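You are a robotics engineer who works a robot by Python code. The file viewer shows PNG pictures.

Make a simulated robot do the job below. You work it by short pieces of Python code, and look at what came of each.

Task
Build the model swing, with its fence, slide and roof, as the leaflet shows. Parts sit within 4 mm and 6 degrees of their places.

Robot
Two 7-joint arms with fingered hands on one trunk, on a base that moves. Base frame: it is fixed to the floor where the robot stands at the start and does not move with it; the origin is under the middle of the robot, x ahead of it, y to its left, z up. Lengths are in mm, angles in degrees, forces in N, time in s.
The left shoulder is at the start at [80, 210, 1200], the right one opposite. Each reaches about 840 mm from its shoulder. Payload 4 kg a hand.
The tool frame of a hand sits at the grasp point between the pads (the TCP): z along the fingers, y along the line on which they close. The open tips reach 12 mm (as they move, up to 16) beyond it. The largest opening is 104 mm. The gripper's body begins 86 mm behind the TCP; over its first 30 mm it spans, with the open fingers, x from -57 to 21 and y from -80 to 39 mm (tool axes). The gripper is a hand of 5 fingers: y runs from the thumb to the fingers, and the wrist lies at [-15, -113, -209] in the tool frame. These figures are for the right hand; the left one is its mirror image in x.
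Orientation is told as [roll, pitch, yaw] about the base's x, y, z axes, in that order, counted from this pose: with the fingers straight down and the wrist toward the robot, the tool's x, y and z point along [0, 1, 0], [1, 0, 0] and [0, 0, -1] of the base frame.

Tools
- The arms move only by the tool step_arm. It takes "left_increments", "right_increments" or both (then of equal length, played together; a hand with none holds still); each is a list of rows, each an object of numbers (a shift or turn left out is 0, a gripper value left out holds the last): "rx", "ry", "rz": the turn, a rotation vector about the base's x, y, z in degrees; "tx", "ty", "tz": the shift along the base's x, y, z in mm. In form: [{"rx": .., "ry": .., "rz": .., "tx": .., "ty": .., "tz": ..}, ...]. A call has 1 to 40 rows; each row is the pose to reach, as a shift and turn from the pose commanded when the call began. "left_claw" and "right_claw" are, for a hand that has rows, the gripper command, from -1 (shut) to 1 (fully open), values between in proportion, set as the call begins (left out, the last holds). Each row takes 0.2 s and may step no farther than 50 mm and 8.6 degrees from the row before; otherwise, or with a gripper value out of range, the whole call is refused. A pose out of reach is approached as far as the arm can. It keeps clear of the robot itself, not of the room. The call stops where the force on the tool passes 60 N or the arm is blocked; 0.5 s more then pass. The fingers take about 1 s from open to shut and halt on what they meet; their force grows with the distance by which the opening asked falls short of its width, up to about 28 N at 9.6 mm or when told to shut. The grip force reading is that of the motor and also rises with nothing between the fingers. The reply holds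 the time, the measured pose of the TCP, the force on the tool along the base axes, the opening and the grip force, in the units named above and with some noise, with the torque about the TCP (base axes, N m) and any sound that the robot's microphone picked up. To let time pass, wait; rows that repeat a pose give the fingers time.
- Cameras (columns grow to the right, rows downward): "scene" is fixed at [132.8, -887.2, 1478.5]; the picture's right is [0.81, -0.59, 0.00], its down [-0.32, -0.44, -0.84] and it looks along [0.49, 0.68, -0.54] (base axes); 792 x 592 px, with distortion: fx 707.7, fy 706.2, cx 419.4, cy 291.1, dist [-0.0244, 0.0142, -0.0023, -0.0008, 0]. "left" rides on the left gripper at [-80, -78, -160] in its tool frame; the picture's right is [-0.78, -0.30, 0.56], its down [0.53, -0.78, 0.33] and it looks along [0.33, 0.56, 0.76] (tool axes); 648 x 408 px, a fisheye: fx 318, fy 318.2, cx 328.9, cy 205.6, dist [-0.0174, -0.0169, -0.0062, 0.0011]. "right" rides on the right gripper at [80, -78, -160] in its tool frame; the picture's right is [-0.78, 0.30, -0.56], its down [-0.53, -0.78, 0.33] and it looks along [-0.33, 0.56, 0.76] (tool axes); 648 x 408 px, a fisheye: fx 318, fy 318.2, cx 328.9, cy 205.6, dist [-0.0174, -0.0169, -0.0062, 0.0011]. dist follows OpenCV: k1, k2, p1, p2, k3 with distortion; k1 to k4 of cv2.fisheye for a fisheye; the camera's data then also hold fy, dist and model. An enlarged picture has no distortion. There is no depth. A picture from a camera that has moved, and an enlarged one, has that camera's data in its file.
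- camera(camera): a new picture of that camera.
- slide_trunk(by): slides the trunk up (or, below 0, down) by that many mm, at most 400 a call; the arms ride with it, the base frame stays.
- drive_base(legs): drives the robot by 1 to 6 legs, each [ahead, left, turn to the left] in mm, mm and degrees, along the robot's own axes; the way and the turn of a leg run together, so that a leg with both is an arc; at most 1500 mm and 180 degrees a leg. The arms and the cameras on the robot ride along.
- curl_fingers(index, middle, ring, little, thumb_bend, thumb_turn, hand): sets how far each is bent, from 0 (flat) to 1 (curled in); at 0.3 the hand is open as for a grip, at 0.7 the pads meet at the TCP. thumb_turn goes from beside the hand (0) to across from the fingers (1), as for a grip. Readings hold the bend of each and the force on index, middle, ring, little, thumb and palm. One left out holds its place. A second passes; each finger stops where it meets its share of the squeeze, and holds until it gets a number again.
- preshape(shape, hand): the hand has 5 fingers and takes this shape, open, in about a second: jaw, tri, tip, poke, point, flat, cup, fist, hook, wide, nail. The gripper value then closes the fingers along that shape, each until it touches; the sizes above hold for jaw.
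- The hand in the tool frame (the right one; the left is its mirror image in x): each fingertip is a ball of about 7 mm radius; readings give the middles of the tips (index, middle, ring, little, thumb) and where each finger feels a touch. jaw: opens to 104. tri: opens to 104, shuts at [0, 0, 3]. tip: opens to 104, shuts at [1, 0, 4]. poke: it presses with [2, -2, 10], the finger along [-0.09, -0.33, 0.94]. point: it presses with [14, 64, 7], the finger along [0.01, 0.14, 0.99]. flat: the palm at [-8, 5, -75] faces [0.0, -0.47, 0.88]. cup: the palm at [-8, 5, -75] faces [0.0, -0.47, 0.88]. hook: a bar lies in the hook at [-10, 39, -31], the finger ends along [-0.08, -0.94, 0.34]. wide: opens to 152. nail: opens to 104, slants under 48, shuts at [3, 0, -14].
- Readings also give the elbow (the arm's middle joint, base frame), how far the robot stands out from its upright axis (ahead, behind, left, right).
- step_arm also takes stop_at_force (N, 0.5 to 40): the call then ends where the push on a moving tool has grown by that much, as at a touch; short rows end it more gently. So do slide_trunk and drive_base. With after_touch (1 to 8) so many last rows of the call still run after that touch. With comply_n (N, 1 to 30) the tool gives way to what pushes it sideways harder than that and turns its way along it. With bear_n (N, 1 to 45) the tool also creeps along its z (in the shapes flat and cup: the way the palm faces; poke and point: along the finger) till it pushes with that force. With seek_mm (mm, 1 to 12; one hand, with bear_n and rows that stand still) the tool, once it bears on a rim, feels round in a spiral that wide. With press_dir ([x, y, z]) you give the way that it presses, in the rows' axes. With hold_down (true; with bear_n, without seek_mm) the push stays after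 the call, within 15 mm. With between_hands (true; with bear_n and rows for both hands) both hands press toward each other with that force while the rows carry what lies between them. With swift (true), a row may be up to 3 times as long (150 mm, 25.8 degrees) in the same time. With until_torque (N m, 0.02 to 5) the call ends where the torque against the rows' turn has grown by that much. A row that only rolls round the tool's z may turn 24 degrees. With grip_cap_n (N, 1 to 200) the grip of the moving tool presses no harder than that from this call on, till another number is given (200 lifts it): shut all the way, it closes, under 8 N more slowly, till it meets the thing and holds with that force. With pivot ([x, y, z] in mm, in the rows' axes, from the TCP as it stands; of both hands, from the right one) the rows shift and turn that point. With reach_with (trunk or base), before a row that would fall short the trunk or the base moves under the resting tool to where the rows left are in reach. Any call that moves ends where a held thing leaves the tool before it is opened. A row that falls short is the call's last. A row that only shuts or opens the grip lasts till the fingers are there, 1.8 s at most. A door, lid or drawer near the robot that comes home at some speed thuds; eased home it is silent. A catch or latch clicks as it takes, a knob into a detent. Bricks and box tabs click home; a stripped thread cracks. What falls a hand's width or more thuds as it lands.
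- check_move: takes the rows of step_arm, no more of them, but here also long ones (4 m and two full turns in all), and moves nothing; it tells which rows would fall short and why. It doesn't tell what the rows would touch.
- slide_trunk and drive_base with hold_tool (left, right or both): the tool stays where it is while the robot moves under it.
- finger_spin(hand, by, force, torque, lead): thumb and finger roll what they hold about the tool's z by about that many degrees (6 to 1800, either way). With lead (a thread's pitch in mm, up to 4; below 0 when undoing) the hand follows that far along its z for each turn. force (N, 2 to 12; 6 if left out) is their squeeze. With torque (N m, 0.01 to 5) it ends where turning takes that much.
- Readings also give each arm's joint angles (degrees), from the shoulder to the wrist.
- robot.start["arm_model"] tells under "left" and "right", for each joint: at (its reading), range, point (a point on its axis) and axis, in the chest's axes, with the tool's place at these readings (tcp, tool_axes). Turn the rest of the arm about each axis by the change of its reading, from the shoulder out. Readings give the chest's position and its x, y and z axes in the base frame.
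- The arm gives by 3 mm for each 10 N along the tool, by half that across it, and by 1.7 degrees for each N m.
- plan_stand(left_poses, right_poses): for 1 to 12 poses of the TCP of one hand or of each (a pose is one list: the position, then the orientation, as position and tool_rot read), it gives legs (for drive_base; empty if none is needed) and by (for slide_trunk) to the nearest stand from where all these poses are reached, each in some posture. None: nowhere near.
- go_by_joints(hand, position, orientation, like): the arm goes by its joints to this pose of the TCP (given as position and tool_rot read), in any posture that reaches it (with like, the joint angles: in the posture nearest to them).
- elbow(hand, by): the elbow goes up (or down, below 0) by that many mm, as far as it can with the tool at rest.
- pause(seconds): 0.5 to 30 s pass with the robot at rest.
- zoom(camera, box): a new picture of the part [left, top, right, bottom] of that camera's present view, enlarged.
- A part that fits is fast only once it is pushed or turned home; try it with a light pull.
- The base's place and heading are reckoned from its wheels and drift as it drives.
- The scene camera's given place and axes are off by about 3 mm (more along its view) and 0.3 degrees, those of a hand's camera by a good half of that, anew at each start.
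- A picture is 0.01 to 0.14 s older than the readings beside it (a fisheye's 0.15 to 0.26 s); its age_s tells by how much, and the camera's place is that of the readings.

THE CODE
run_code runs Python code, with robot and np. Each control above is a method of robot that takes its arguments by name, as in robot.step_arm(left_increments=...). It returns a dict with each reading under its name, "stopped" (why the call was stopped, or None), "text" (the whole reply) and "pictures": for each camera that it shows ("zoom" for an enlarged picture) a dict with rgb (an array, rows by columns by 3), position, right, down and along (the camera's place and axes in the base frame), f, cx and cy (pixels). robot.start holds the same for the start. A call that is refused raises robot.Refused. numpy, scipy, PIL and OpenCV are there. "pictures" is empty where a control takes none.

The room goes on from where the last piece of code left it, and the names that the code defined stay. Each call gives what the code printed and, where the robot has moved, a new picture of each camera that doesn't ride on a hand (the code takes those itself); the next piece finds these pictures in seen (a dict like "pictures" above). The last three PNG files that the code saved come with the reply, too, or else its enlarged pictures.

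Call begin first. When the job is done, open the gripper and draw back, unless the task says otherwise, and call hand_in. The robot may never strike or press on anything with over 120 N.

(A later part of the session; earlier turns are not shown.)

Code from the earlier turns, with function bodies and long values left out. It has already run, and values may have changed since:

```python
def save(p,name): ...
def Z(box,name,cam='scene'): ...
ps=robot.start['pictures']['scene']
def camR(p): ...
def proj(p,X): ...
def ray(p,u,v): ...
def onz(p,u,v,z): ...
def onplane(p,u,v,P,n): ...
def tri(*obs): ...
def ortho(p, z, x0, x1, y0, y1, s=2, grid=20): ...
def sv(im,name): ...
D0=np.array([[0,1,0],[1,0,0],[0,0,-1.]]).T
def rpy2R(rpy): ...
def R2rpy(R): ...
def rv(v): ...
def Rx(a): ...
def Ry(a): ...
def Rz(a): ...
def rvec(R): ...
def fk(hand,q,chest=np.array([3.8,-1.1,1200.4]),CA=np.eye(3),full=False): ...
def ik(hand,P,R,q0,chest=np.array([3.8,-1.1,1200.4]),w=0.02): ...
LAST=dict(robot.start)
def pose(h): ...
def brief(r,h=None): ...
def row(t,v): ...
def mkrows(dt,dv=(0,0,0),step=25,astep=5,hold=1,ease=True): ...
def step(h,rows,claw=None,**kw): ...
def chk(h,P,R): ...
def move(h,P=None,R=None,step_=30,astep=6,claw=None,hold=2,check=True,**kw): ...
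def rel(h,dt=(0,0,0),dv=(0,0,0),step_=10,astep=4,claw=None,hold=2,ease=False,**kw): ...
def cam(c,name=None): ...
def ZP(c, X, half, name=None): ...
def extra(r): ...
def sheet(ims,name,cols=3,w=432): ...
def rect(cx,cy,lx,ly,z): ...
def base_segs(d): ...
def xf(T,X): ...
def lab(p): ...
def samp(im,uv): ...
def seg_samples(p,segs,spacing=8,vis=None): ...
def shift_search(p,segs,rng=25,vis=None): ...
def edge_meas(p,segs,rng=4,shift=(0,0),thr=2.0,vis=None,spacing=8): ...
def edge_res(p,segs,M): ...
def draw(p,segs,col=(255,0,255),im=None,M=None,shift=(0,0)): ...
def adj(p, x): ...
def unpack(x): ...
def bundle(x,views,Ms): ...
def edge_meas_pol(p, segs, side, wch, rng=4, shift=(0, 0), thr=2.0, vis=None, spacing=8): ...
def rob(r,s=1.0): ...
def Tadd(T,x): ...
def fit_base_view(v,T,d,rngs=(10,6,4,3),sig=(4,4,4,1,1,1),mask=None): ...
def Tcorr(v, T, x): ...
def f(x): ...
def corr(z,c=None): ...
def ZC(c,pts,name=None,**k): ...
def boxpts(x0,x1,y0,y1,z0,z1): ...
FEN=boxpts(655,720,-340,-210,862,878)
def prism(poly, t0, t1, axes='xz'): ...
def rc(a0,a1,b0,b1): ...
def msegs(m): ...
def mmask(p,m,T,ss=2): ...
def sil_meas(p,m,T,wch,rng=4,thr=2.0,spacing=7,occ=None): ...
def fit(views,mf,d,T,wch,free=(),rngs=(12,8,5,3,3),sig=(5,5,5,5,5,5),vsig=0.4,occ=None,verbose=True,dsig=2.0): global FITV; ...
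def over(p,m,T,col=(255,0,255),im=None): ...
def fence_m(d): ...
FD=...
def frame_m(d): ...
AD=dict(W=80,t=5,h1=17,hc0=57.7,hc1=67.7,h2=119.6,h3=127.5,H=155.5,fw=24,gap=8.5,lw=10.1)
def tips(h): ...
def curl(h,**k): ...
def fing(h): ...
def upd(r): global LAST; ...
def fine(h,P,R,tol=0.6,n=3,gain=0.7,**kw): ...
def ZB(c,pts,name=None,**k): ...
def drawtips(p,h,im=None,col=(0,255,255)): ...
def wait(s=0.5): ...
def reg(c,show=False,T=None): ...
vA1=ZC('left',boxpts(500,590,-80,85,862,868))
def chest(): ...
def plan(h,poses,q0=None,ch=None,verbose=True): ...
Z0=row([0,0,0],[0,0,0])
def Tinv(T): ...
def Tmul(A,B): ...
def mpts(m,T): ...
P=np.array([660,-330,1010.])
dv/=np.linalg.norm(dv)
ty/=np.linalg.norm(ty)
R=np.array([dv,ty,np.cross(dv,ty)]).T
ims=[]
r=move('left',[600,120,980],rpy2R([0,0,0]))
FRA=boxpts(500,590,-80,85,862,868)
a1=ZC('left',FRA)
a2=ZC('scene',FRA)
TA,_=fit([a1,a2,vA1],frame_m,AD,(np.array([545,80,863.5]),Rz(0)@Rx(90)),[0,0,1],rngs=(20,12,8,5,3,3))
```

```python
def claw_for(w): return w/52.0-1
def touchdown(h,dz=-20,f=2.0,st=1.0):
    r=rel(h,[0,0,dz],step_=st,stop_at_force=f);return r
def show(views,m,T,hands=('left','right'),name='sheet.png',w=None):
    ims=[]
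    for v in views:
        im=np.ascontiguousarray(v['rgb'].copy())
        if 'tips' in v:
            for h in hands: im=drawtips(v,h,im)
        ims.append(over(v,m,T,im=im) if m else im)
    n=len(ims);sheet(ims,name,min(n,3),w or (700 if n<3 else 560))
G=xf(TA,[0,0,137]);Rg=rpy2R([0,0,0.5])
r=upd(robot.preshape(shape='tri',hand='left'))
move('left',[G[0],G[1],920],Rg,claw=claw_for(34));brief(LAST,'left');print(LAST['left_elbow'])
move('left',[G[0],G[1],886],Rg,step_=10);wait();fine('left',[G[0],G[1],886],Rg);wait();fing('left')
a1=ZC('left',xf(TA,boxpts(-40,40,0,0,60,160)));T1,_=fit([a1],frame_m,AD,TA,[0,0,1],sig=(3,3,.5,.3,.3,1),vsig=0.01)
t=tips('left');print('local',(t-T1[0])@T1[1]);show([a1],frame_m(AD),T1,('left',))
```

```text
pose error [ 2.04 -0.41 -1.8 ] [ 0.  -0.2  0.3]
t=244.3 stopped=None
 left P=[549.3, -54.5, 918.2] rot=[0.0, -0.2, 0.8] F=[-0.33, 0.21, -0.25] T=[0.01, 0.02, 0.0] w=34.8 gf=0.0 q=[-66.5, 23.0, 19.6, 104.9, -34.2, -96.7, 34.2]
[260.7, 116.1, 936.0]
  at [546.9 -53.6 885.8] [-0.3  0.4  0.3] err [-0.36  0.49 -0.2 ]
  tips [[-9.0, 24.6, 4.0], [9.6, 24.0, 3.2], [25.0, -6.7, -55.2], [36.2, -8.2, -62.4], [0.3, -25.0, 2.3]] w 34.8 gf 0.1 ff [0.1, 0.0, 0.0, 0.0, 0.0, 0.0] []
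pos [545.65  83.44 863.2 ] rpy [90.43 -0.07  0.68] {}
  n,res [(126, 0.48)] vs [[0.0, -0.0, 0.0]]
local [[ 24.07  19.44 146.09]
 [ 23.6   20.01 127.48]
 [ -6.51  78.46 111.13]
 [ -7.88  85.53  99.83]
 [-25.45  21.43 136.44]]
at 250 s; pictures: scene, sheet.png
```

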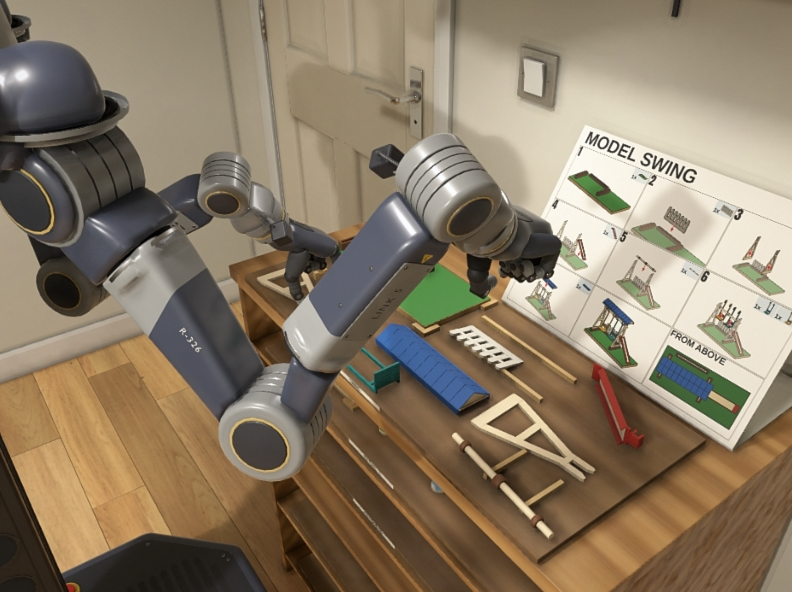

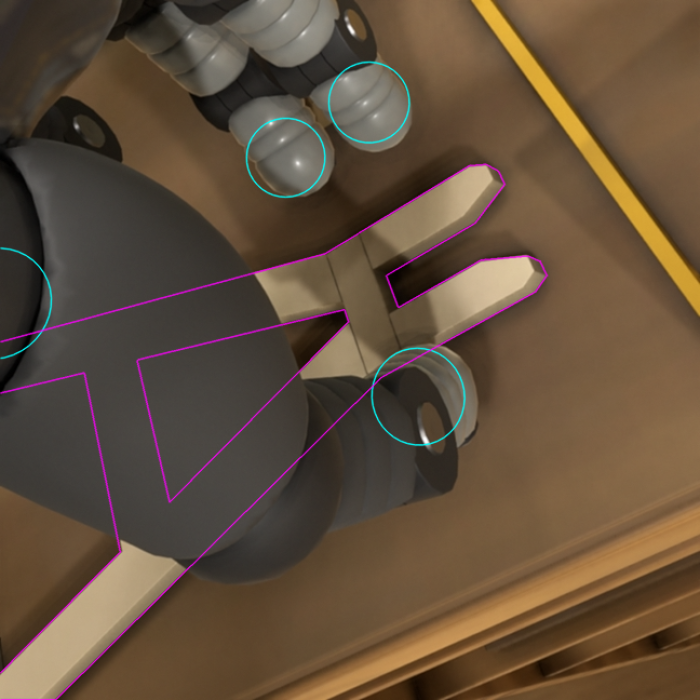

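```python
def fing(h):
    r=LAST;print('  tips',[r[h+'_fingertips'][i] for i in (0,1,4)],'w',r[h+'_gripper_width'],'gf',r[h+'_grasp_force'],'ff',r[h+'_finger forces'],'touch',r.get(h+'_touch'))
def brief(r,h=None):
    s='t=%.1f'%(r.get('time_s',-1))
    for k in ([h] if h else ['left','right']):
        s+=' %s P=%s rot=%s F=%s T=%s q=%s elb=%s'%(k,r.get(k+'_position'),r.get(k+'_tool_rot'),r.get(k+'_mean force',r.get(k+'_force')),r.get(k+'_ft_torque'),np.round(r.get(k+'_joint angles')).astype(int).tolist(),np.round(r.get(k+'_elbow')).astype(int).tolist())
    print(s)
def step(h,rows,claw=None,**kw):
    a={h+'_increments':rows}
    if claw is not None: a[h+'_claw']=float(claw)
    r=upd(robot.step_arm(**a,**kw)); extra(r)
    return r
r=rel('left',[0.5,0,-6],[0,-1.5,0],step_=3,stop_at_force=2)
r=touchdown('left',-12,2.5);brief(r,'left');fing('left')
r=step('left',[Z0]*8,claw=-1,grip_cap_n=5,bear_n=3);brief(r,'left');fing('left')
print(tips('left')[[0,1,4]])
for i in range(3):
    r=rel('left',[0,0,2.5],step_=2.5,hold=1);brief(r,'left');fing('left')
    if r['stopped']:break
a1=ZC('left',xf(TA,boxpts(-40,40,0,0,60,160)));T1,_=fit([a1],frame_m,AD,(TA[0]+[0,0,3],TA[1]),[0,0,1],sig=(3,3,3,3,3,3),vsig=0.01)
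t=tips('left');print('local',(t-T1[0])@T1[1]);show([a1],frame_m(AD),T1,('left',))
```

```text
! stopped in row 6 (left hand): the force on the tool changed by as much as was asked; the commanded pose now lies on the row's line, as far along as the tool got
t=252.5 left P=[549.3, -54.9, 876.3] rot=[-0.1, -1.6, 0.4] F=[-0.2, 0.6, 1.8] T=[0.03, -0.06, 0.05] q=[-67, 16, 19, 102, -33, -89, 40] elb=[248, 147, 925]
  tips [[-9.0, 24.6, 4.0], [9.6, 24.0, 3.2], [0.3, -25.0, 2.3]] w 34.8 gf 0.1 ff [0.1, 1.7, 0.0, 0.1, 0.0, 0.1] touch [None, [8.5, 38.1, 1.8], None, None, None]
t=255.2 left P=[548.3, -53.8, 876.5] rot=[-0.2, -1.6, 0.4] F=[0.2, 0.13, 3.09] T=[-0.02, -0.02, 0.02] q=[-67, 17, 19, 102, -33, -89, 40] elb=[246, 144, 926]
  tips [[-8.4, 6.1, 4.5], [9.5, 11.6, 4.3], [1.0, -14.2, 2.8]] w 6.0 gf 5.1 ff [2.8, 2.1, 0.1, 0.0, 5.4, 0.0] touch [[-12.5, 6.2, 11.2], [12.8, 8.5, 12.1], None, None, [4.3, -15.3, 11.3]]
[[554.58 -62.17 872.2 ]
 [559.95 -44.23 872.49]
 [534.18 -52.91 873.3 ]]
t=255.7 left P=[548.4, -52.4, 877.3] rot=[-0.3, -1.4, 0.2] F=[-0.2, -0.4, -0.5] T=[-0.02, 0.01, 0.0] q=[-67, 17, 19, 102, -33, -89, 40] elb=[248, 143, 923]
  tips [[-8.4, 6.1, 4.5], [9.5, 10.7, 3.7], [1.0, -14.2, 2.8]] w 5.6 gf 5.2 ff [2.3, 1.8, 0.0, 0.0, 4.6, 0.1] touch [[-12.8, 6.3, 11.5], [12.4, 9.1, 11.6], None, None, [4.9, -14.7, 11.5]]
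t=256.2 left P=[548.0, -53.8, 879.8] rot=[-0.3, -1.4, 0.3] F=[-0.4, -0.6, -0.6] T=[-0.02, 0.01, 0.01] q=[-67, 17, 19, 103, -33, -90, 39] elb=[252, 144, 925]
  tips [[-8.4, 6.1, 4.5], [9.5, 10.7, 3.7], [1.0, -14.2, 2.8]] w 5.6 gf 5.1 ff [2.2, 1.8, 0.0, 0.0, 4.8, 0.0] touch [[-12.7, 5.6, 10.5], [12.4, 9.7, 12.4], None, None, [5.3, -14.8, 11.6]]
t=256.7 left P=[549.9, -53.6, 882.9] rot=[-0.3, -1.4, 0.3] F=[-0.4, 0.1, -0.4] T=[-0.02, 0.03, -0.01] q=[-67, 17, 19, 103, -33, -90, 39] elb=[250, 143, 928]
  tips [[-8.4, 6.1, 4.5], [9.5, 10.7, 3.7], [1.0, -14.2, 2.8]] w 5.6 gf 5.1 ff [2.4, 1.6, 0.0, 0.0, 5.0, 0.0] touch [[-13.8, 5.4, 12.1], [12.7, 9.2, 12.2], None, None, [5.0, -15.0, 10.8]]
pos [546.92  83.67 867.01] rpy [90.71  0.57  0.3 ] {}
  n,res [(31, 1.3)] vs [[-0.0, -0.0, -0.0]]
local [[  8.36  13.48 145.55]
 [ 12.93  14.12 127.63]
 [ -5.67  80.43 110.86]
 [ -7.06  85.7  100.16]
 [-11.99  14.31 136.13]]
at 257 s; pictures: scene, sheet.png
```

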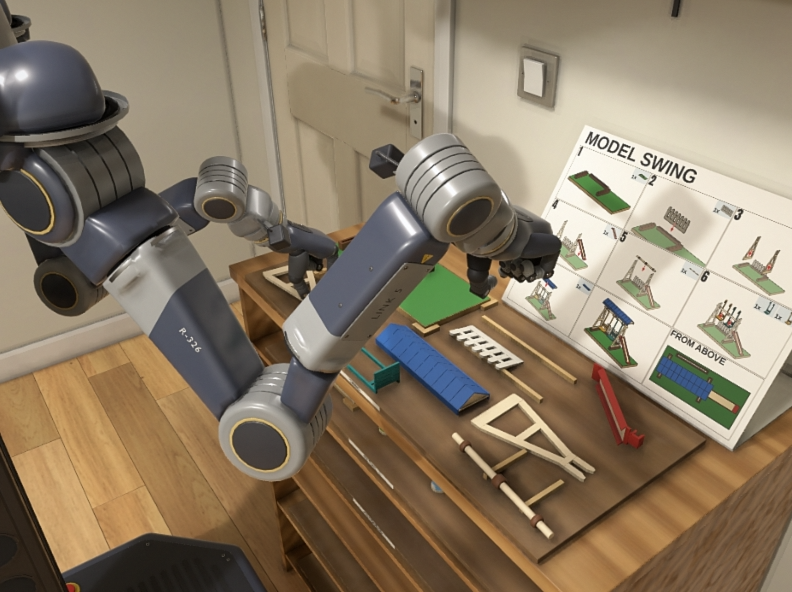

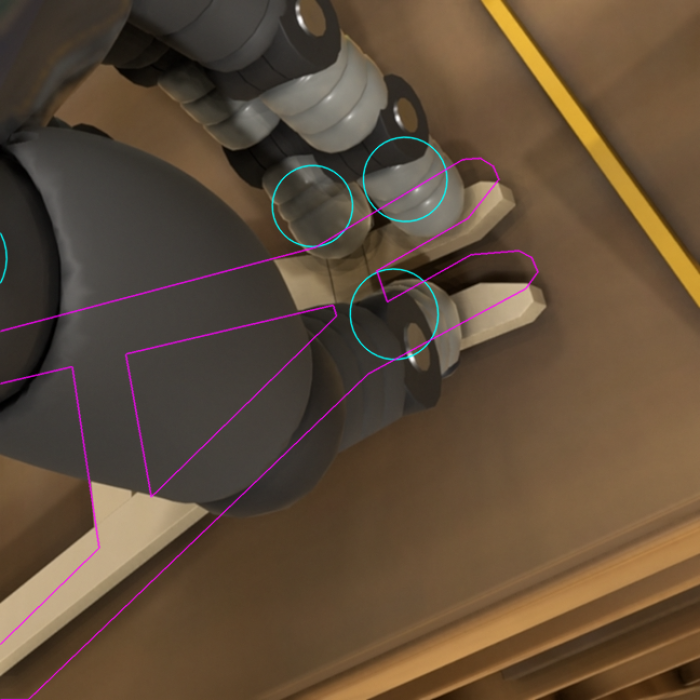

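```python
def occ_tips(p,uv,X):
    # mask samples that lie near the fingers in the picture
    o=np.zeros(len(uv),bool)
    for h in ('left','right'):
        P,R=p['tools'][h];t=p['tips'][h];caps=[]
        sx=1 if h=='right' else -1
        W=lambda a:P+R@np.array([a[0]*sx,a[1],a[2]],float)
        tl=(t-P)@R;tl[:,0]*=sx
        for i in range(4):
            k=np.array([[12,35,-70],[-8,35,-72],[-27,32,-72],[-45,26,-76]][i],float)
            dip=tl[i]+[0,13,-11];pip=(dip+k)/2+[0,10,0]
            if tl[i][2]<-35: caps+=[(W(tl[i]),W(tl[i]+[0,25,15]),16)]
            else: caps+=[(W(tl[i]),W(dip),9),(W(dip),W(pip),11),(W(pip),W(k),13)]
        ip=tl[4]+[0,-7,-21];mp=np.array([2,tl[4][1]*0.35-24,-55.])
        caps+=[(W(tl[4]),W(ip),10),(W(ip),W(mp),12),(W(mp),W([0,-30,-90]),19),(W([-15,20,-85]),W([-15,-50,-125]),42),(W([-15,-50,-125]),W([-15,-113,-209]),50)]
        O=np.asarray(p['position']);dv=X-O;L=np.linalg.norm(dv,axis=1);dv=dv/L[:,None]
        for A,B,r in caps:
            for s in np.linspace(0,1,int(np.linalg.norm(B-A)/r*2)+2):
                c=A+(B-A)*s-O;a=dv@c
                o|=(np.sum(c*c)-a*a<r*r)&(a>0)&(a<L+r*0.5)
    return o
def occ(p,uv,X): return occ_tips(p,uv,X) if 'tools' in p else np.zeros(len(uv),bool)
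a2=ZC('scene',FRA,pad=10);a1=ZC('left',xf(TA,boxpts(-40,40,0,0,0,160)))
best=None
for yaw in (-8,-4,0):
    Rr=Rz(yaw);c0=xf(TA,[0,0,136])
    T0=(c0+Rr@(TA[0]-c0)+[-2,0,3],Rr@TA[1])
    T1,_=fit([a1,a2],frame_m,AD,T0,[0,0,1],rngs=(25,15,8,5,3),sig=(8,8,5,5,5,8),occ=occ)
    if best is None: best=T1
show([a1,a2],frame_m(AD),best,('left',));print(xf(best,[[0,0,0],[0,0,155]]));fing('left')
```

```text
pos [557.58  80.77 868.51] rpy [89.4   0.22 -6.24] {}
  n,res [(40, 0.33), (90, 0.29)] vs [[0.6, -0.1, 0.3], [-0.6, 0.1, -0.3]]
pos [557.53  80.76 868.52] rpy [89.4   0.23 -6.22] {}
  n,res [(40, 0.32), (90, 0.28)] vs [[0.6, -0.1, 0.3], [-0.6, 0.1, -0.3]]
pos [536.01  82.99 868.99] rpy [89.98  4.88  1.71] {}
  n,res [(31, 1.2), (53, 0.18)] vs [[-0.1, 0.1, -0.0], [0.1, -0.1, -0.0]]
[[557.58  80.77 868.51]
 [540.73 -73.3  870.14]]
  tips [[-8.4, 6.1, 4.5], [9.5, 10.7, 3.7], [1.0, -14.2, 2.8]] w 5.6 gf 5.1 ff [2.4, 1.6, 0.0, 0.0, 5.0, 0.0] touch [[-13.8, 5.4, 12.1], [12.7, 9.2, 12.2], None, None, [5.0, -15.0, 10.8]]
at 257 s; pictures: sheet.png
```

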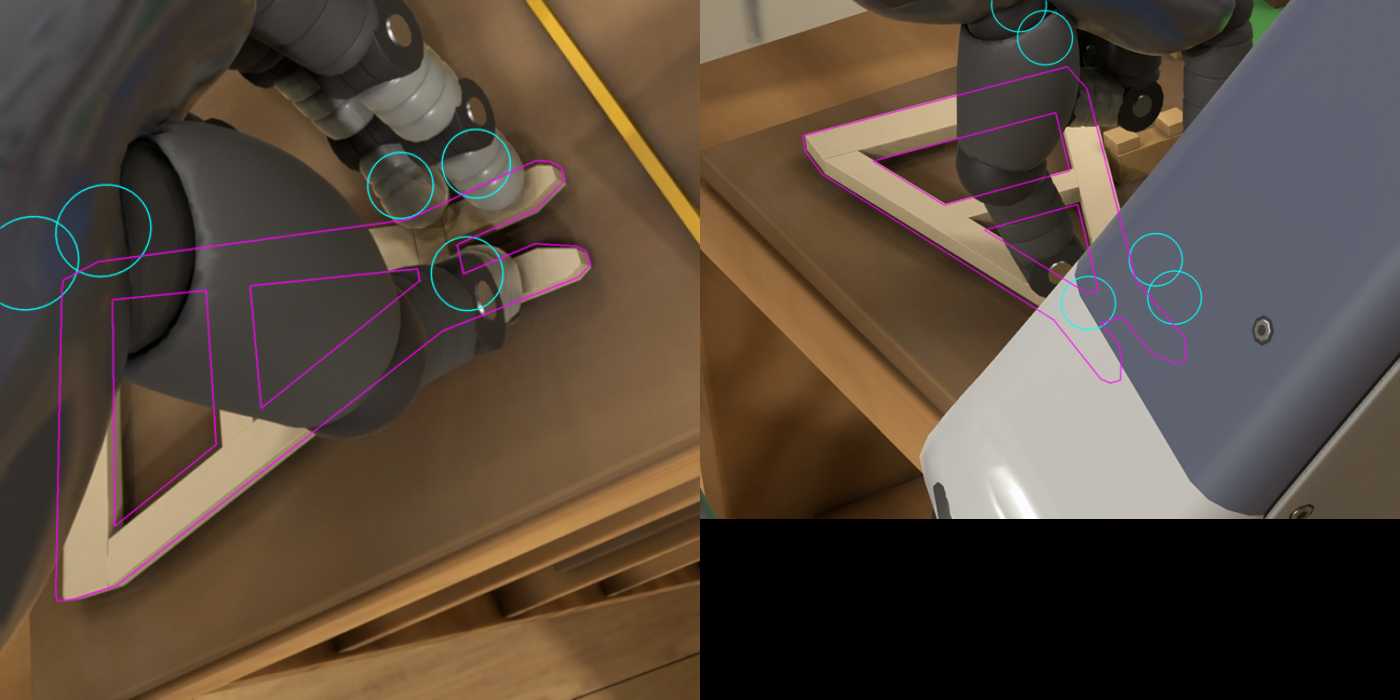

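```python
r=wait(6);fing('left')
a2=ZC('scene',FRA,pad=10);a1=ZC('left',xf(TA,boxpts(-40,40,0,0,0,160)))
T1,_=fit([a1,a2],frame_m,AD,best,[0,0,1],rngs=(8,5,3),occ=occ)
r=rel('left',[-10,0,0],[0,0,6.5],step_=3,astep=1.5);fing('left')
r=touchdown('left',-10,1.5);brief(r,'left');fing('left')
r=rel('left',claw=claw_for(34),hold=5);fing('left')
r=rel('left',[0,0,40],step_=8)
move('left',[600,130,1000],D0);wait()
a1=ZC('left',FRA);a2=ZC('scene',FRA)
TA,_=fit([a1,a2],frame_m,AD,(TA[0]+[-12,0,0],TA[1]),[0,0,1],rngs=(25,15,8,5,3),occ=occ)
show([a1,a2],frame_m(AD),TA)
```

```text
tips [[-8.4, 6.1, 4.5], [9.5, 10.7, 3.7], [1.0, -14.2, 2.8]] w 5.6 gf 5.1 ff [2.4, 1.6, 0.0, 0.1, 5.0, 0.1] touch [[-14.2, 5.6, 12.5], [12.8, 8.4, 11.6], None, None, [4.3, -15.0, 11.4]]
pos [557.54  80.76 868.53] rpy [89.41  0.17 -6.2 ] {}
  n,res [(40, 0.47), (90, 0.28)] vs [[0.6, -0.1, 0.3], [-0.6, 0.1, -0.3]]
  tips [[-8.4, 6.1, 4.5], [9.5, 10.7, 3.7], [1.0, -14.2, 2.8]] w 5.6 gf 5.1 ff [2.2, 2.0, 0.0, 0.0, 4.8, 0.0] touch [[-13.5, 6.1, 11.1], [12.8, 9.0, 12.5], None, None, [4.7, -15.4, 10.8]]
  ! stopped in row 8 (left hand): the force on the tool changed by as much as was asked; the commanded pose now lies on the row's line, as far along as the tool got
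t=266.4 left P=[538.9, -54.3, 876.9] rot=[-0.1, -1.4, 6.9] F=[-0.2, 0.0, -0.1] T=[0.0, -0.01, 0.0] q=[-69, 18, 18, 101, -37, -93, 47] elb=[245, 139, 926]
  tips [[-8.4, 6.1, 4.5], [9.5, 10.7, 3.7], [1.0, -14.2, 2.8]] w 5.6 gf 4.9 ff [2.0, 2.2, 0.1, 0.0, 4.7, 0.1] touch [[-13.9, 5.9, 12.5], [13.0, 9.2, 12.2], None, None, [5.1, -14.8, 11.1]]
  tips [[-8.9, 24.0, 4.2], [9.1, 23.7, 3.3], [-0.3, -25.2, 3.0]] w 31.4 gf 0.0 ff [0.1, 0.0, 0.0, 0.1, 0.0, 0.0] touch None
pos [533.5   80.99 864.47] rpy [90.17  0.06  0.68] {}
  n,res [(305, 0.39), (188, 0.36)] vs [[-0.6, 0.3, -0.0], [0.6, -0.2, -0.0]]
at 273 s; pictures: scene, sheet.png
```

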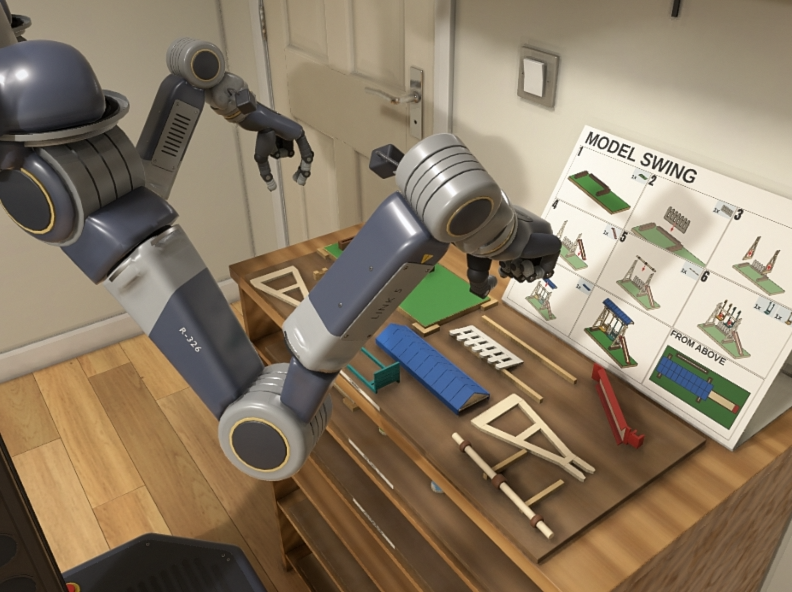

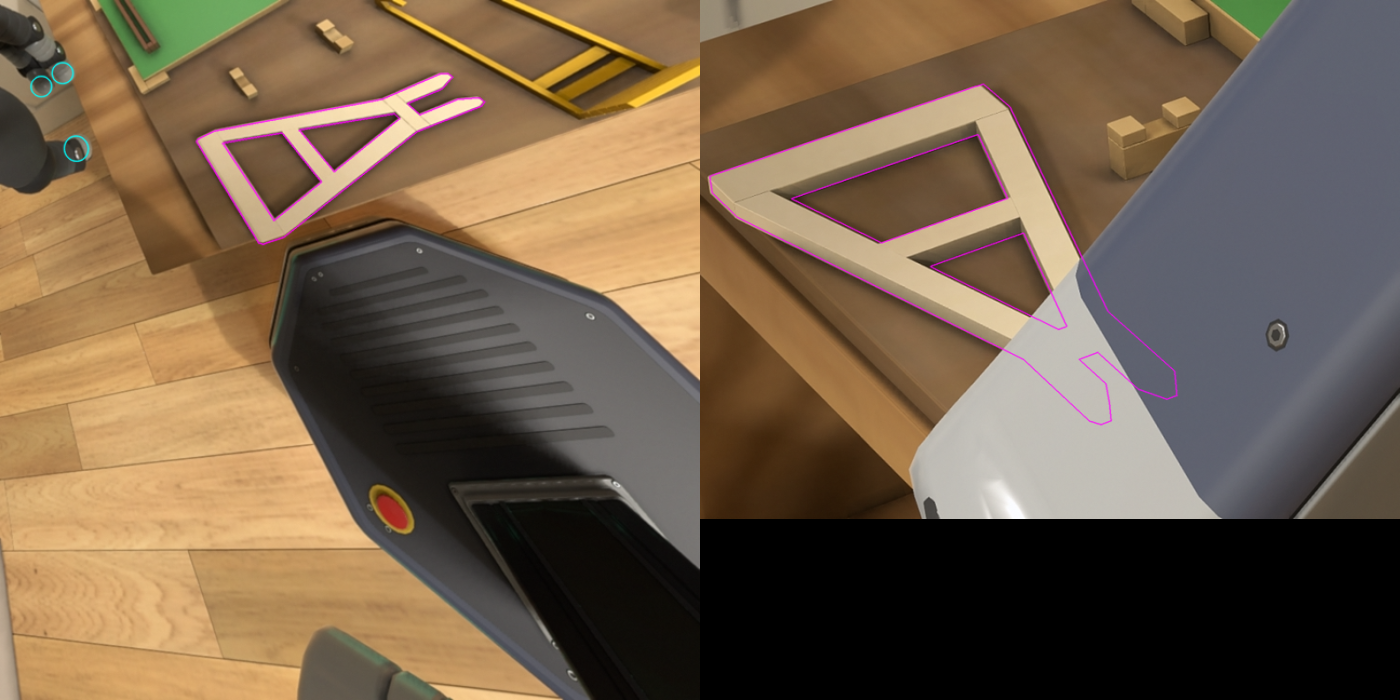

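```python
move('left',[600,250,1050],rpy2R([-10,-20,-20]))
r=move('right',[720,-370,960],rpy2R([0,0,0]),claw=0.03);wait();brief(r,'right');fing('right')
ff=ZC('right',FEN+[0,-10,0]);c=ZC('scene',FEN+[0,-10,0],pad=15)
T2,_=fit([ff,c],fence_m,FD,(np.array([711,-286,862.5]),Rz(0)@Ry(-77)),[0,0,1],rngs=(25,15,8,5,3,3),sig=(8,8,1,5,5,5),vsig=0.5,occ=occ)
show([ff,c],fence_m(FD),T2);print(xf(T2,[[0,0,0],[0,0,50]]))
```

```text
pose error [-1.4  1.4 -0.4] [0.25 0.12 0.07]
  pose error [ 0.4  1.8 -0.8] [ 0.2 -0.2  0.3]
t=277.6 right P=[720.4, -368.2, 959.2] rot=[0.2, -0.2, 0.3] F=[0.22, 0.25, -0.37] T=[0.0, -0.01, -0.01] q=[42, 44, -26, 84, 28, -86, -9] elb=[368, -347, 990]
  tips [[-0.3, 34.0, -9.0], [-9.3, -4.2, -47.3], [0.7, -35.4, -10.5]] w 53.6 gf 0.0 ff [0.0, 0.0, 0.0, 0.1, 0.0, 0.0] touch None
pos [ 713.72 -287.58  861.95] rpy [  0.7  -77.27   0.59] {}
  n,res [(304, 0.21), (246, 0.14)] vs [[-0.3, -0.3, -0.5], [0.3, 0.3, 0.6]]
[[ 713.72 -287.58  861.95]
 [ 664.96 -288.69  872.97]]
at 278 s; pictures: scene, sheet.png
```

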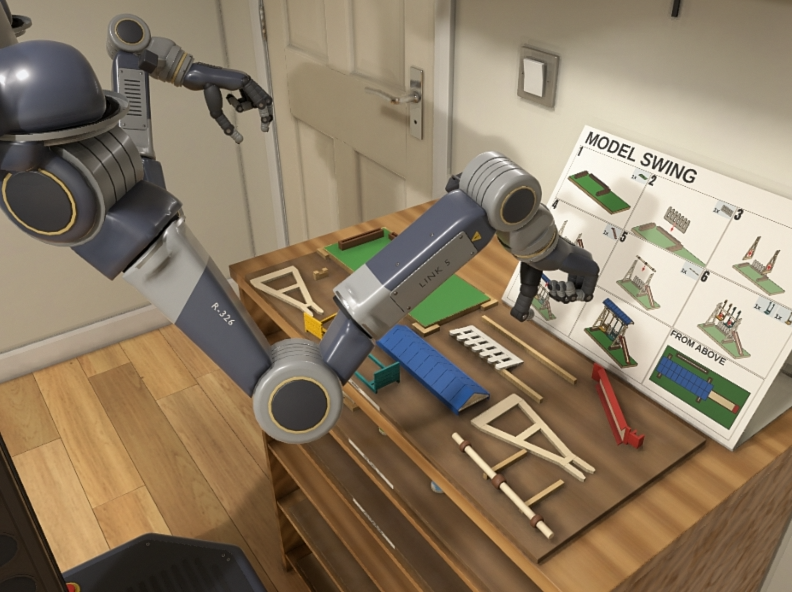

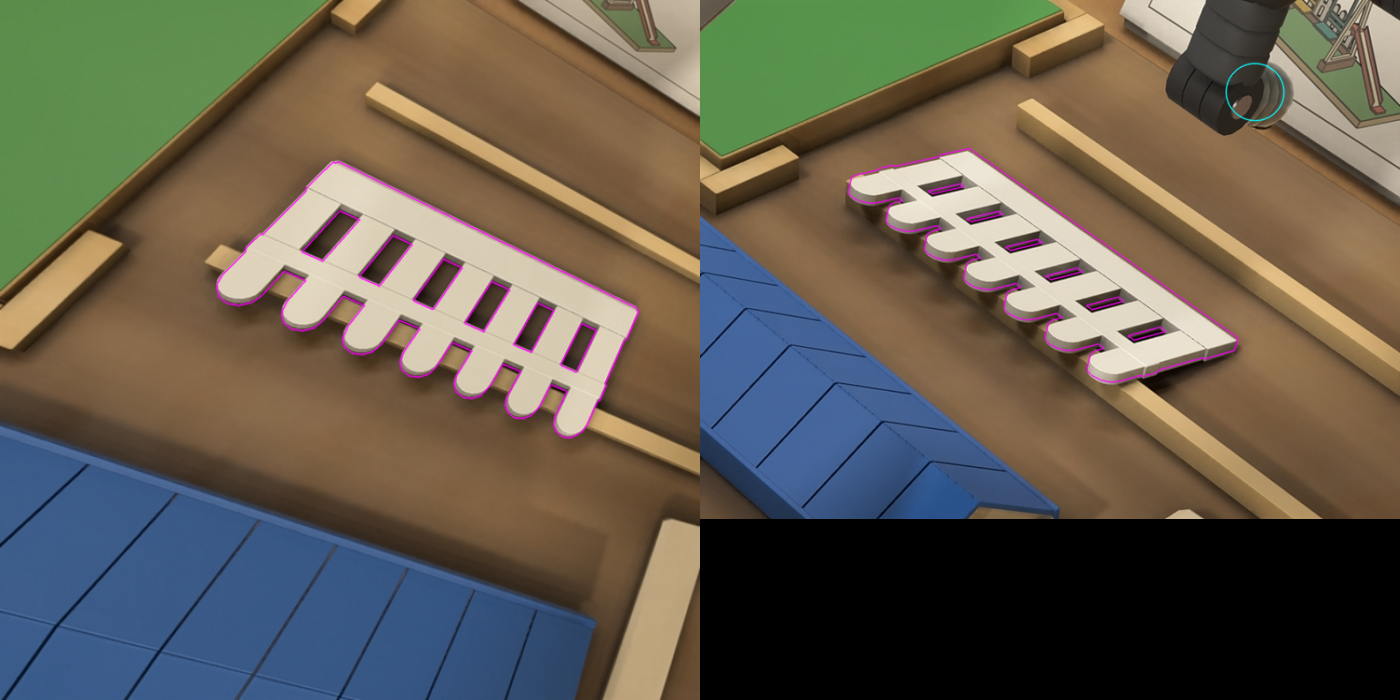

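```python
Tf=(T2[0]+[0,0,0.4],T2[1])
r=upd(robot.preshape(shape='tip',hand='right'))
r=rel('right',claw=claw_for(56),hold=5,grip_cap_n=200);fing('right')
Rg=rpy2R([0,2.0,1.2])
pi=xf(Tf,[0,-8.25,0])+[10,0,0];pi[2]=869.3
G=pi-Rg@np.array(LAST['right_fingertips'][0]);print(G)
move('right',G+[0,0,40],Rg);move('right',G+[0,0,14],Rg,step_=10);wait();fine('right',G+[0,0,14],Rg);wait()
ff=ZC('right',FEN+[0,-10,0]);T1,_=fit([ff],fence_m,FD,Tf,[0,0,1],sig=(3,3,.7,.5,.5,.5),vsig=0.01,occ=occ)
t=tips('right')[[0,4]];print(t,'local at bottom',(t-[0,0,14]-T1[0])@T1[1]);show([ff],fence_m(FD),T1,('right',))
```

```text
tips [[-0.4, 35.3, 4.4], [-9.3, -4.2, -47.3], [-0.6, -36.2, 2.7]] w 57.0 gf 0.0 ff [0.0, 0.0, 0.0, 0.1, 0.0, 0.0] touch None
[ 688.78 -296.16  874.93]
  at [ 688.3 -296.3  888.7] [0.  2.3 1.3] err [-0.48 -0.14 -0.23]
pos [ 713.56 -287.79  862.43] rpy [ -0.04 -77.61   1.27] {}
  n,res [(216, 0.25)] vs [[0.0, 0.0, -0.0]]
[[ 723.4  -295.9   882.79]
 [ 652.04 -297.72  887.35]] local at bottom [[ 8.28 -8.32 -8.07]
 [-2.57 -8.61 62.62]]
at 286 s; pictures: scene, sheet.png
```

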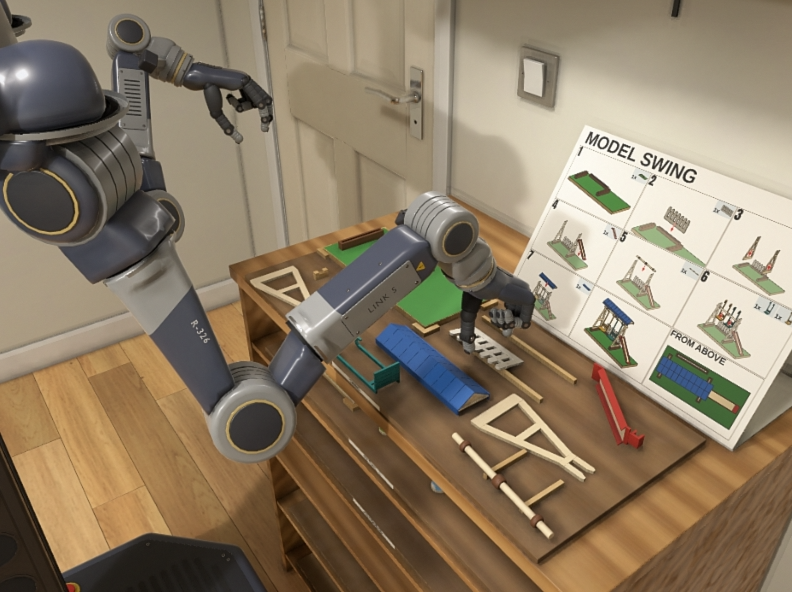

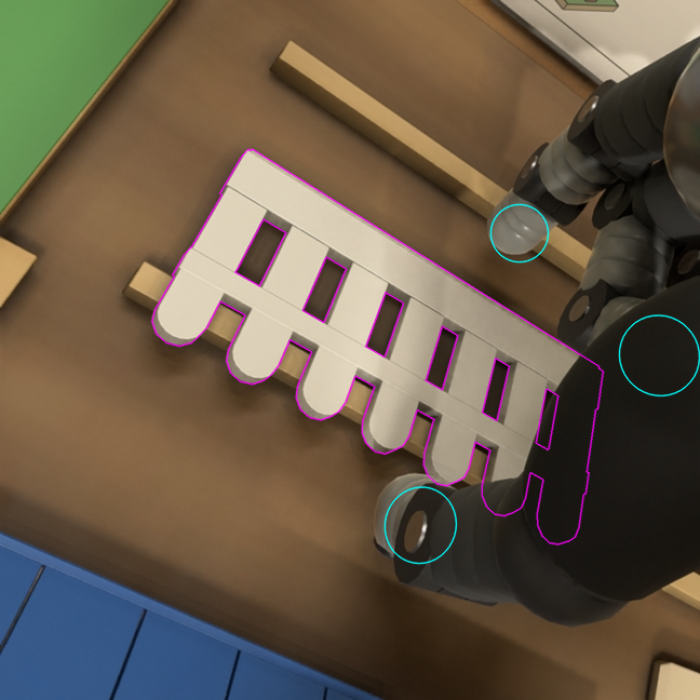

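```python
r=rel('right',[-1,0,-8],step_=2,stop_at_force=2);
r=touchdown('right',-10,2.0);brief(r,'right');fing('right');print(tips('right')[[0,4]])
r=step('right',[Z0]*8,claw=-0.5,grip_cap_n=4,bear_n=1.5);brief(r,'right');fing('right');wait();fing('right')
def look_fence(T,extra_views=()):
    m=fence_m(FD);ff=ZC('right',mpts(m,T),pad=15);c=ZC('scene',mpts(m,T),pad=15)
    T1,_=fit([ff,c,*extra_views],fence_m,FD,T,[0,0,1],rngs=(25,15,8,5,3,3),sig=(5,5,5,8,8,8),vsig=0.5,occ=occ)
    t=tips('right')[[0,4]];print(t,'local',(t-T1[0])@T1[1]);show([ff,c,*extra_views],m,T1);return T1
T1=look_fence(Tf)
```

```text
! stopped in row 10 (right hand): the force on the tool changed by as much as was asked; the commanded pose now lies on the row's line, as far along as the tool got
t=290.4 right P=[687.5, -295.7, 877.0] rot=[0.0, 2.3, 1.3] F=[0.5, -0.3, -0.2] T=[-0.02, 0.02, -0.02] q=[40, 28, -32, 91, 19, -80, -5] elb=[320, -300, 946]
  tips [[0.1, 35.4, 2.8], [-9.3, -4.2, -47.3], [-0.6, -36.2, 2.7]] w 56.4 gf 0.0 ff [0.1, 0.0, 0.0, 0.1, 0.0, 0.1] touch None
[[ 722.75 -294.8   872.78]
 [ 651.24 -297.12  875.75]]
t=292.6 right P=[687.2, -295.3, 877.8] rot=[0.2, 2.3, 1.3] F=[0.28, -0.1, 2.57] T=[0.04, -0.05, -0.01] q=[40, 28, -32, 92, 19, -80, -5] elb=[316, -298, 946]
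  tips [[0.3, 22.4, 4.0], [-8.5, -3.2, -55.6], [0.1, -27.4, 1.9]] w 36.0 gf 4.3 ff [3.3, 0.0, 0.0, 0.0, 3.5, 0.1] touch [[3.4, 24.1, 11.7], None, None, None, [0.2, -22.0, 1.9]]
  tips [[-0.2, 20.1, 2.5], [-8.5, -3.2, -55.6], [-0.4, -25.7, 2.7]] w 35.2 gf 3.9 ff [2.8, 0.0, 0.0, 0.1, 3.1, 0.1] touch [[2.5, 22.3, 11.8], None, None, None, [-0.9, -21.6, 2.3]]
pos [ 712.37 -288.45  861.97] rpy [ -0.44 -69.63   0.4 ] {}
  n,res [(217, 0.38), (104, 0.43)] vs [[-0.1, -0.1, -0.3], [0.1, 0.1, 0.3]]
[[ 706.88 -295.54  875.9 ]
 [ 661.13 -296.78  877.53]] local [[11.13 -7.13  9.98]
 [-3.26 -8.38 53.44]]
at 293 s; pictures: scene, sheet.png
```

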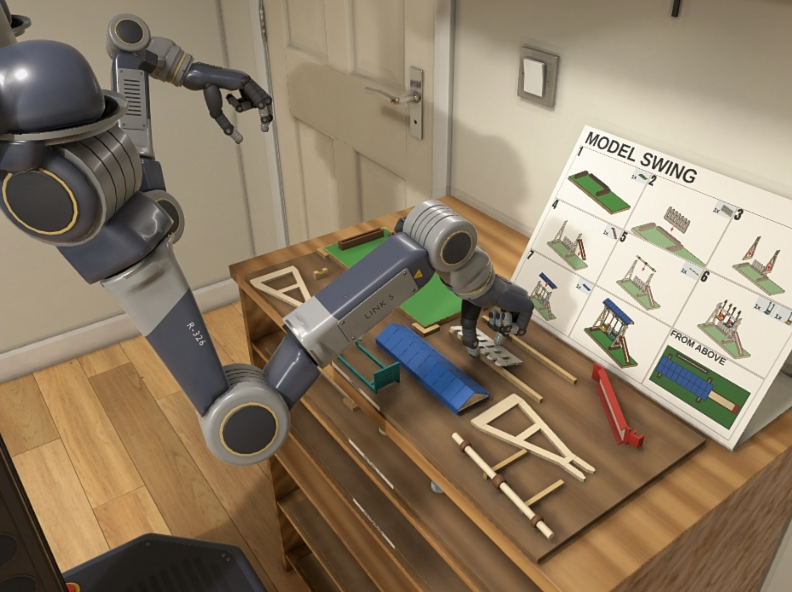

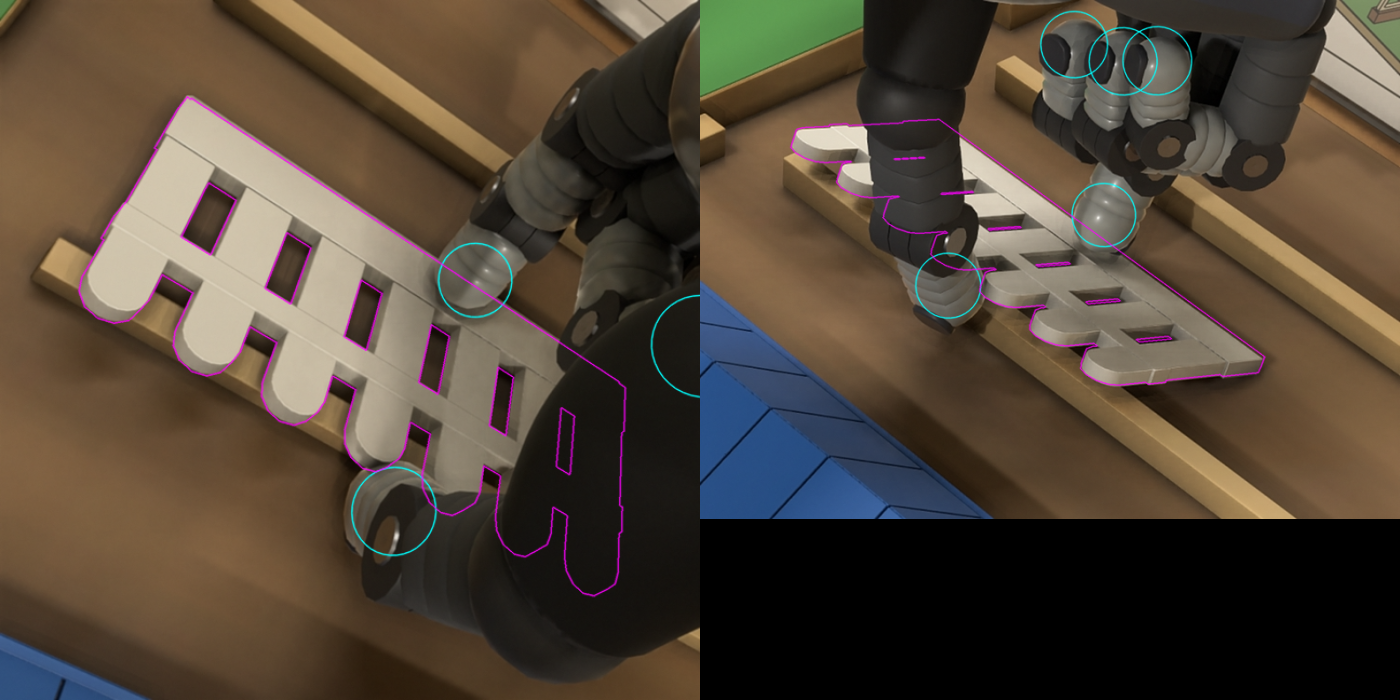

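```python
r=rel('right',[-12,0,0.3],step_=1.5,hold=2,stop_at_force=6);brief(r,'right');fing('right');wait()
T1=look_fence((T1[0]+[-10,0,0],T1[1]))
```

```text
t=295.9 right P=[676.8, -293.6, 881.4] rot=[0.1, 1.8, 1.4] F=[2.42, 0.04, 6.12] T=[0.01, -0.12, 0.02] q=[41, 26, -32, 94, 19, -81, -6] elb=[311, -297, 943]
  tips [[-0.4, 17.2, 3.9], [-8.6, -4.0, -51.0], [-0.2, -20.6, 2.3]] w 25.5 gf 0.7 ff [5.7, 0.1, 0.0, 0.0, 0.0, 0.0] touch [[2.6, 20.3, 12.0], None, None, None, None]
pos [ 700.59 -289.96  861.57] rpy [ -6.08 -68.62   3.97] {}
  n,res [(99, 0.64), (38, 0.65)] vs [[0.2, 0.1, 0.3], [-0.2, -0.1, -0.3]]
[[ 696.1  -293.93  877.09]
 [ 656.61 -294.19  878.43]] local [[12.72 -4.69  9.64]
 [-0.4  -6.18 46.88]]
at 296 s; pictures: scene, sheet.png
```

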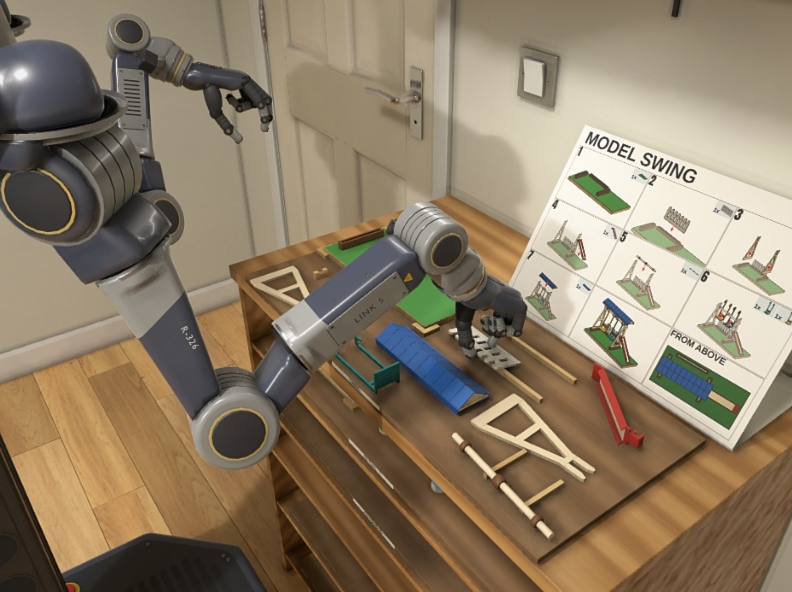

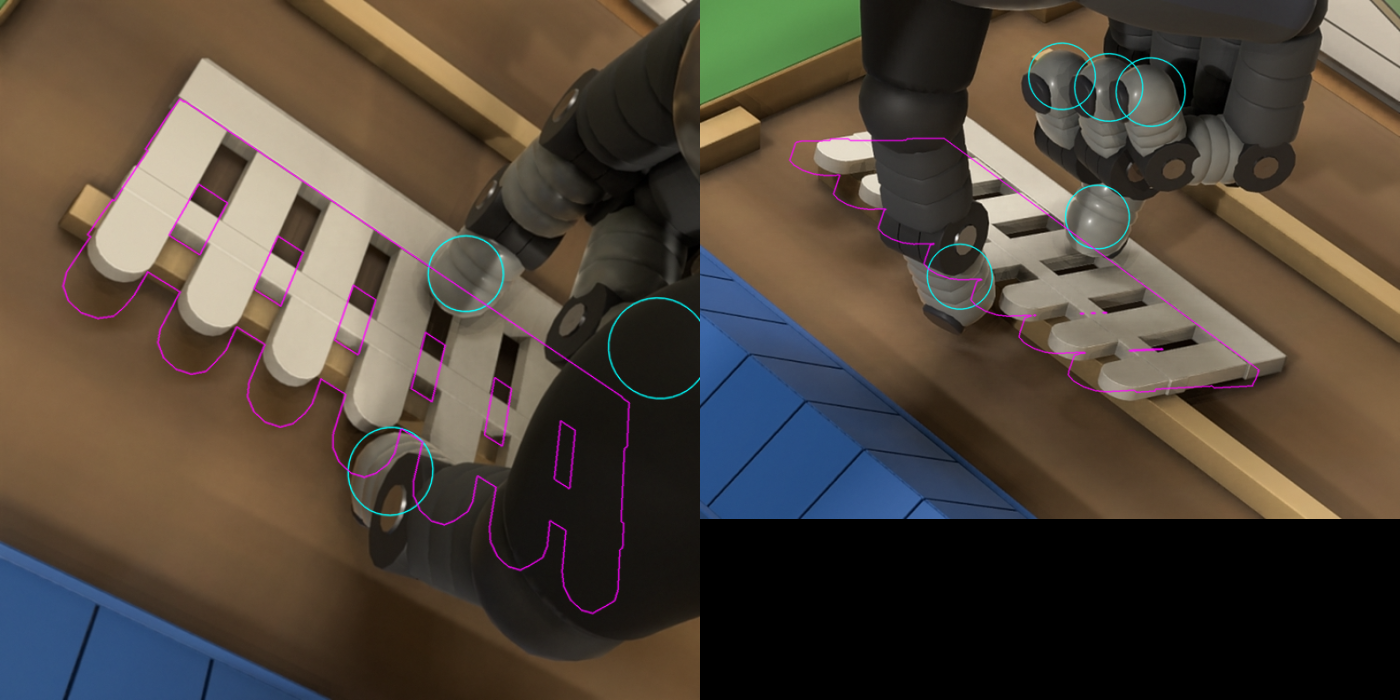

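```python
r=rel('right',[0,0,25],step_=4,hold=1);brief(r,'right')
if r['stopped']: r=rel('right',[0,0,20],step_=4,hold=1)
r=upd(robot.preshape(shape='tri',hand='right'))
r=rel('right',[0,-40,30],claw=claw_for(54),hold=4,grip_cap_n=200);fing('right');wait()
T1=look_fence((np.array([710,-288,862.]),Rz(0)@Ry(-76)));print(xf(T1,[[0,0,0],[0,0,50]]))
```

```text
! stopped in row 1 (right hand): the held thing left the tool; the commanded pose is now the measured one
t=297.0 right P=[677.0, -295.0, 880.7] rot=[0.1, 1.7, 1.5] F=[0.3, -0.1, 1.3] T=[0.06, -0.05, 0.01] q=[41, 26, -32, 95, 19, -82, -6] elb=[311, -297, 943]
  tips [[8.2, 33.3, 3.8], [-8.8, 33.5, 4.5], [0.2, -35.0, 3.1]] w 52.3 gf 0.1 ff [0.0, 0.0, 0.0, 0.0, 0.1, 0.0] touch None
pos [ 711.96 -287.77  861.95] rpy [ -1.03 -76.15   0.7 ] {}
  n,res [(326, 0.2), (256, 0.21)] vs [[-0.9, 0.3, -0.6], [0.9, -0.3, 0.6]]
[[ 708.65 -326.59  924.27]
 [ 640.63 -336.25  927.1 ]] local [[ 59.61 -39.1   17.89]
 [ 46.04 -49.13  84.56]]
[[ 711.96 -287.77  861.95]
 [ 663.42 -287.47  873.92]]
at 302 s; pictures: scene, sheet.png
```

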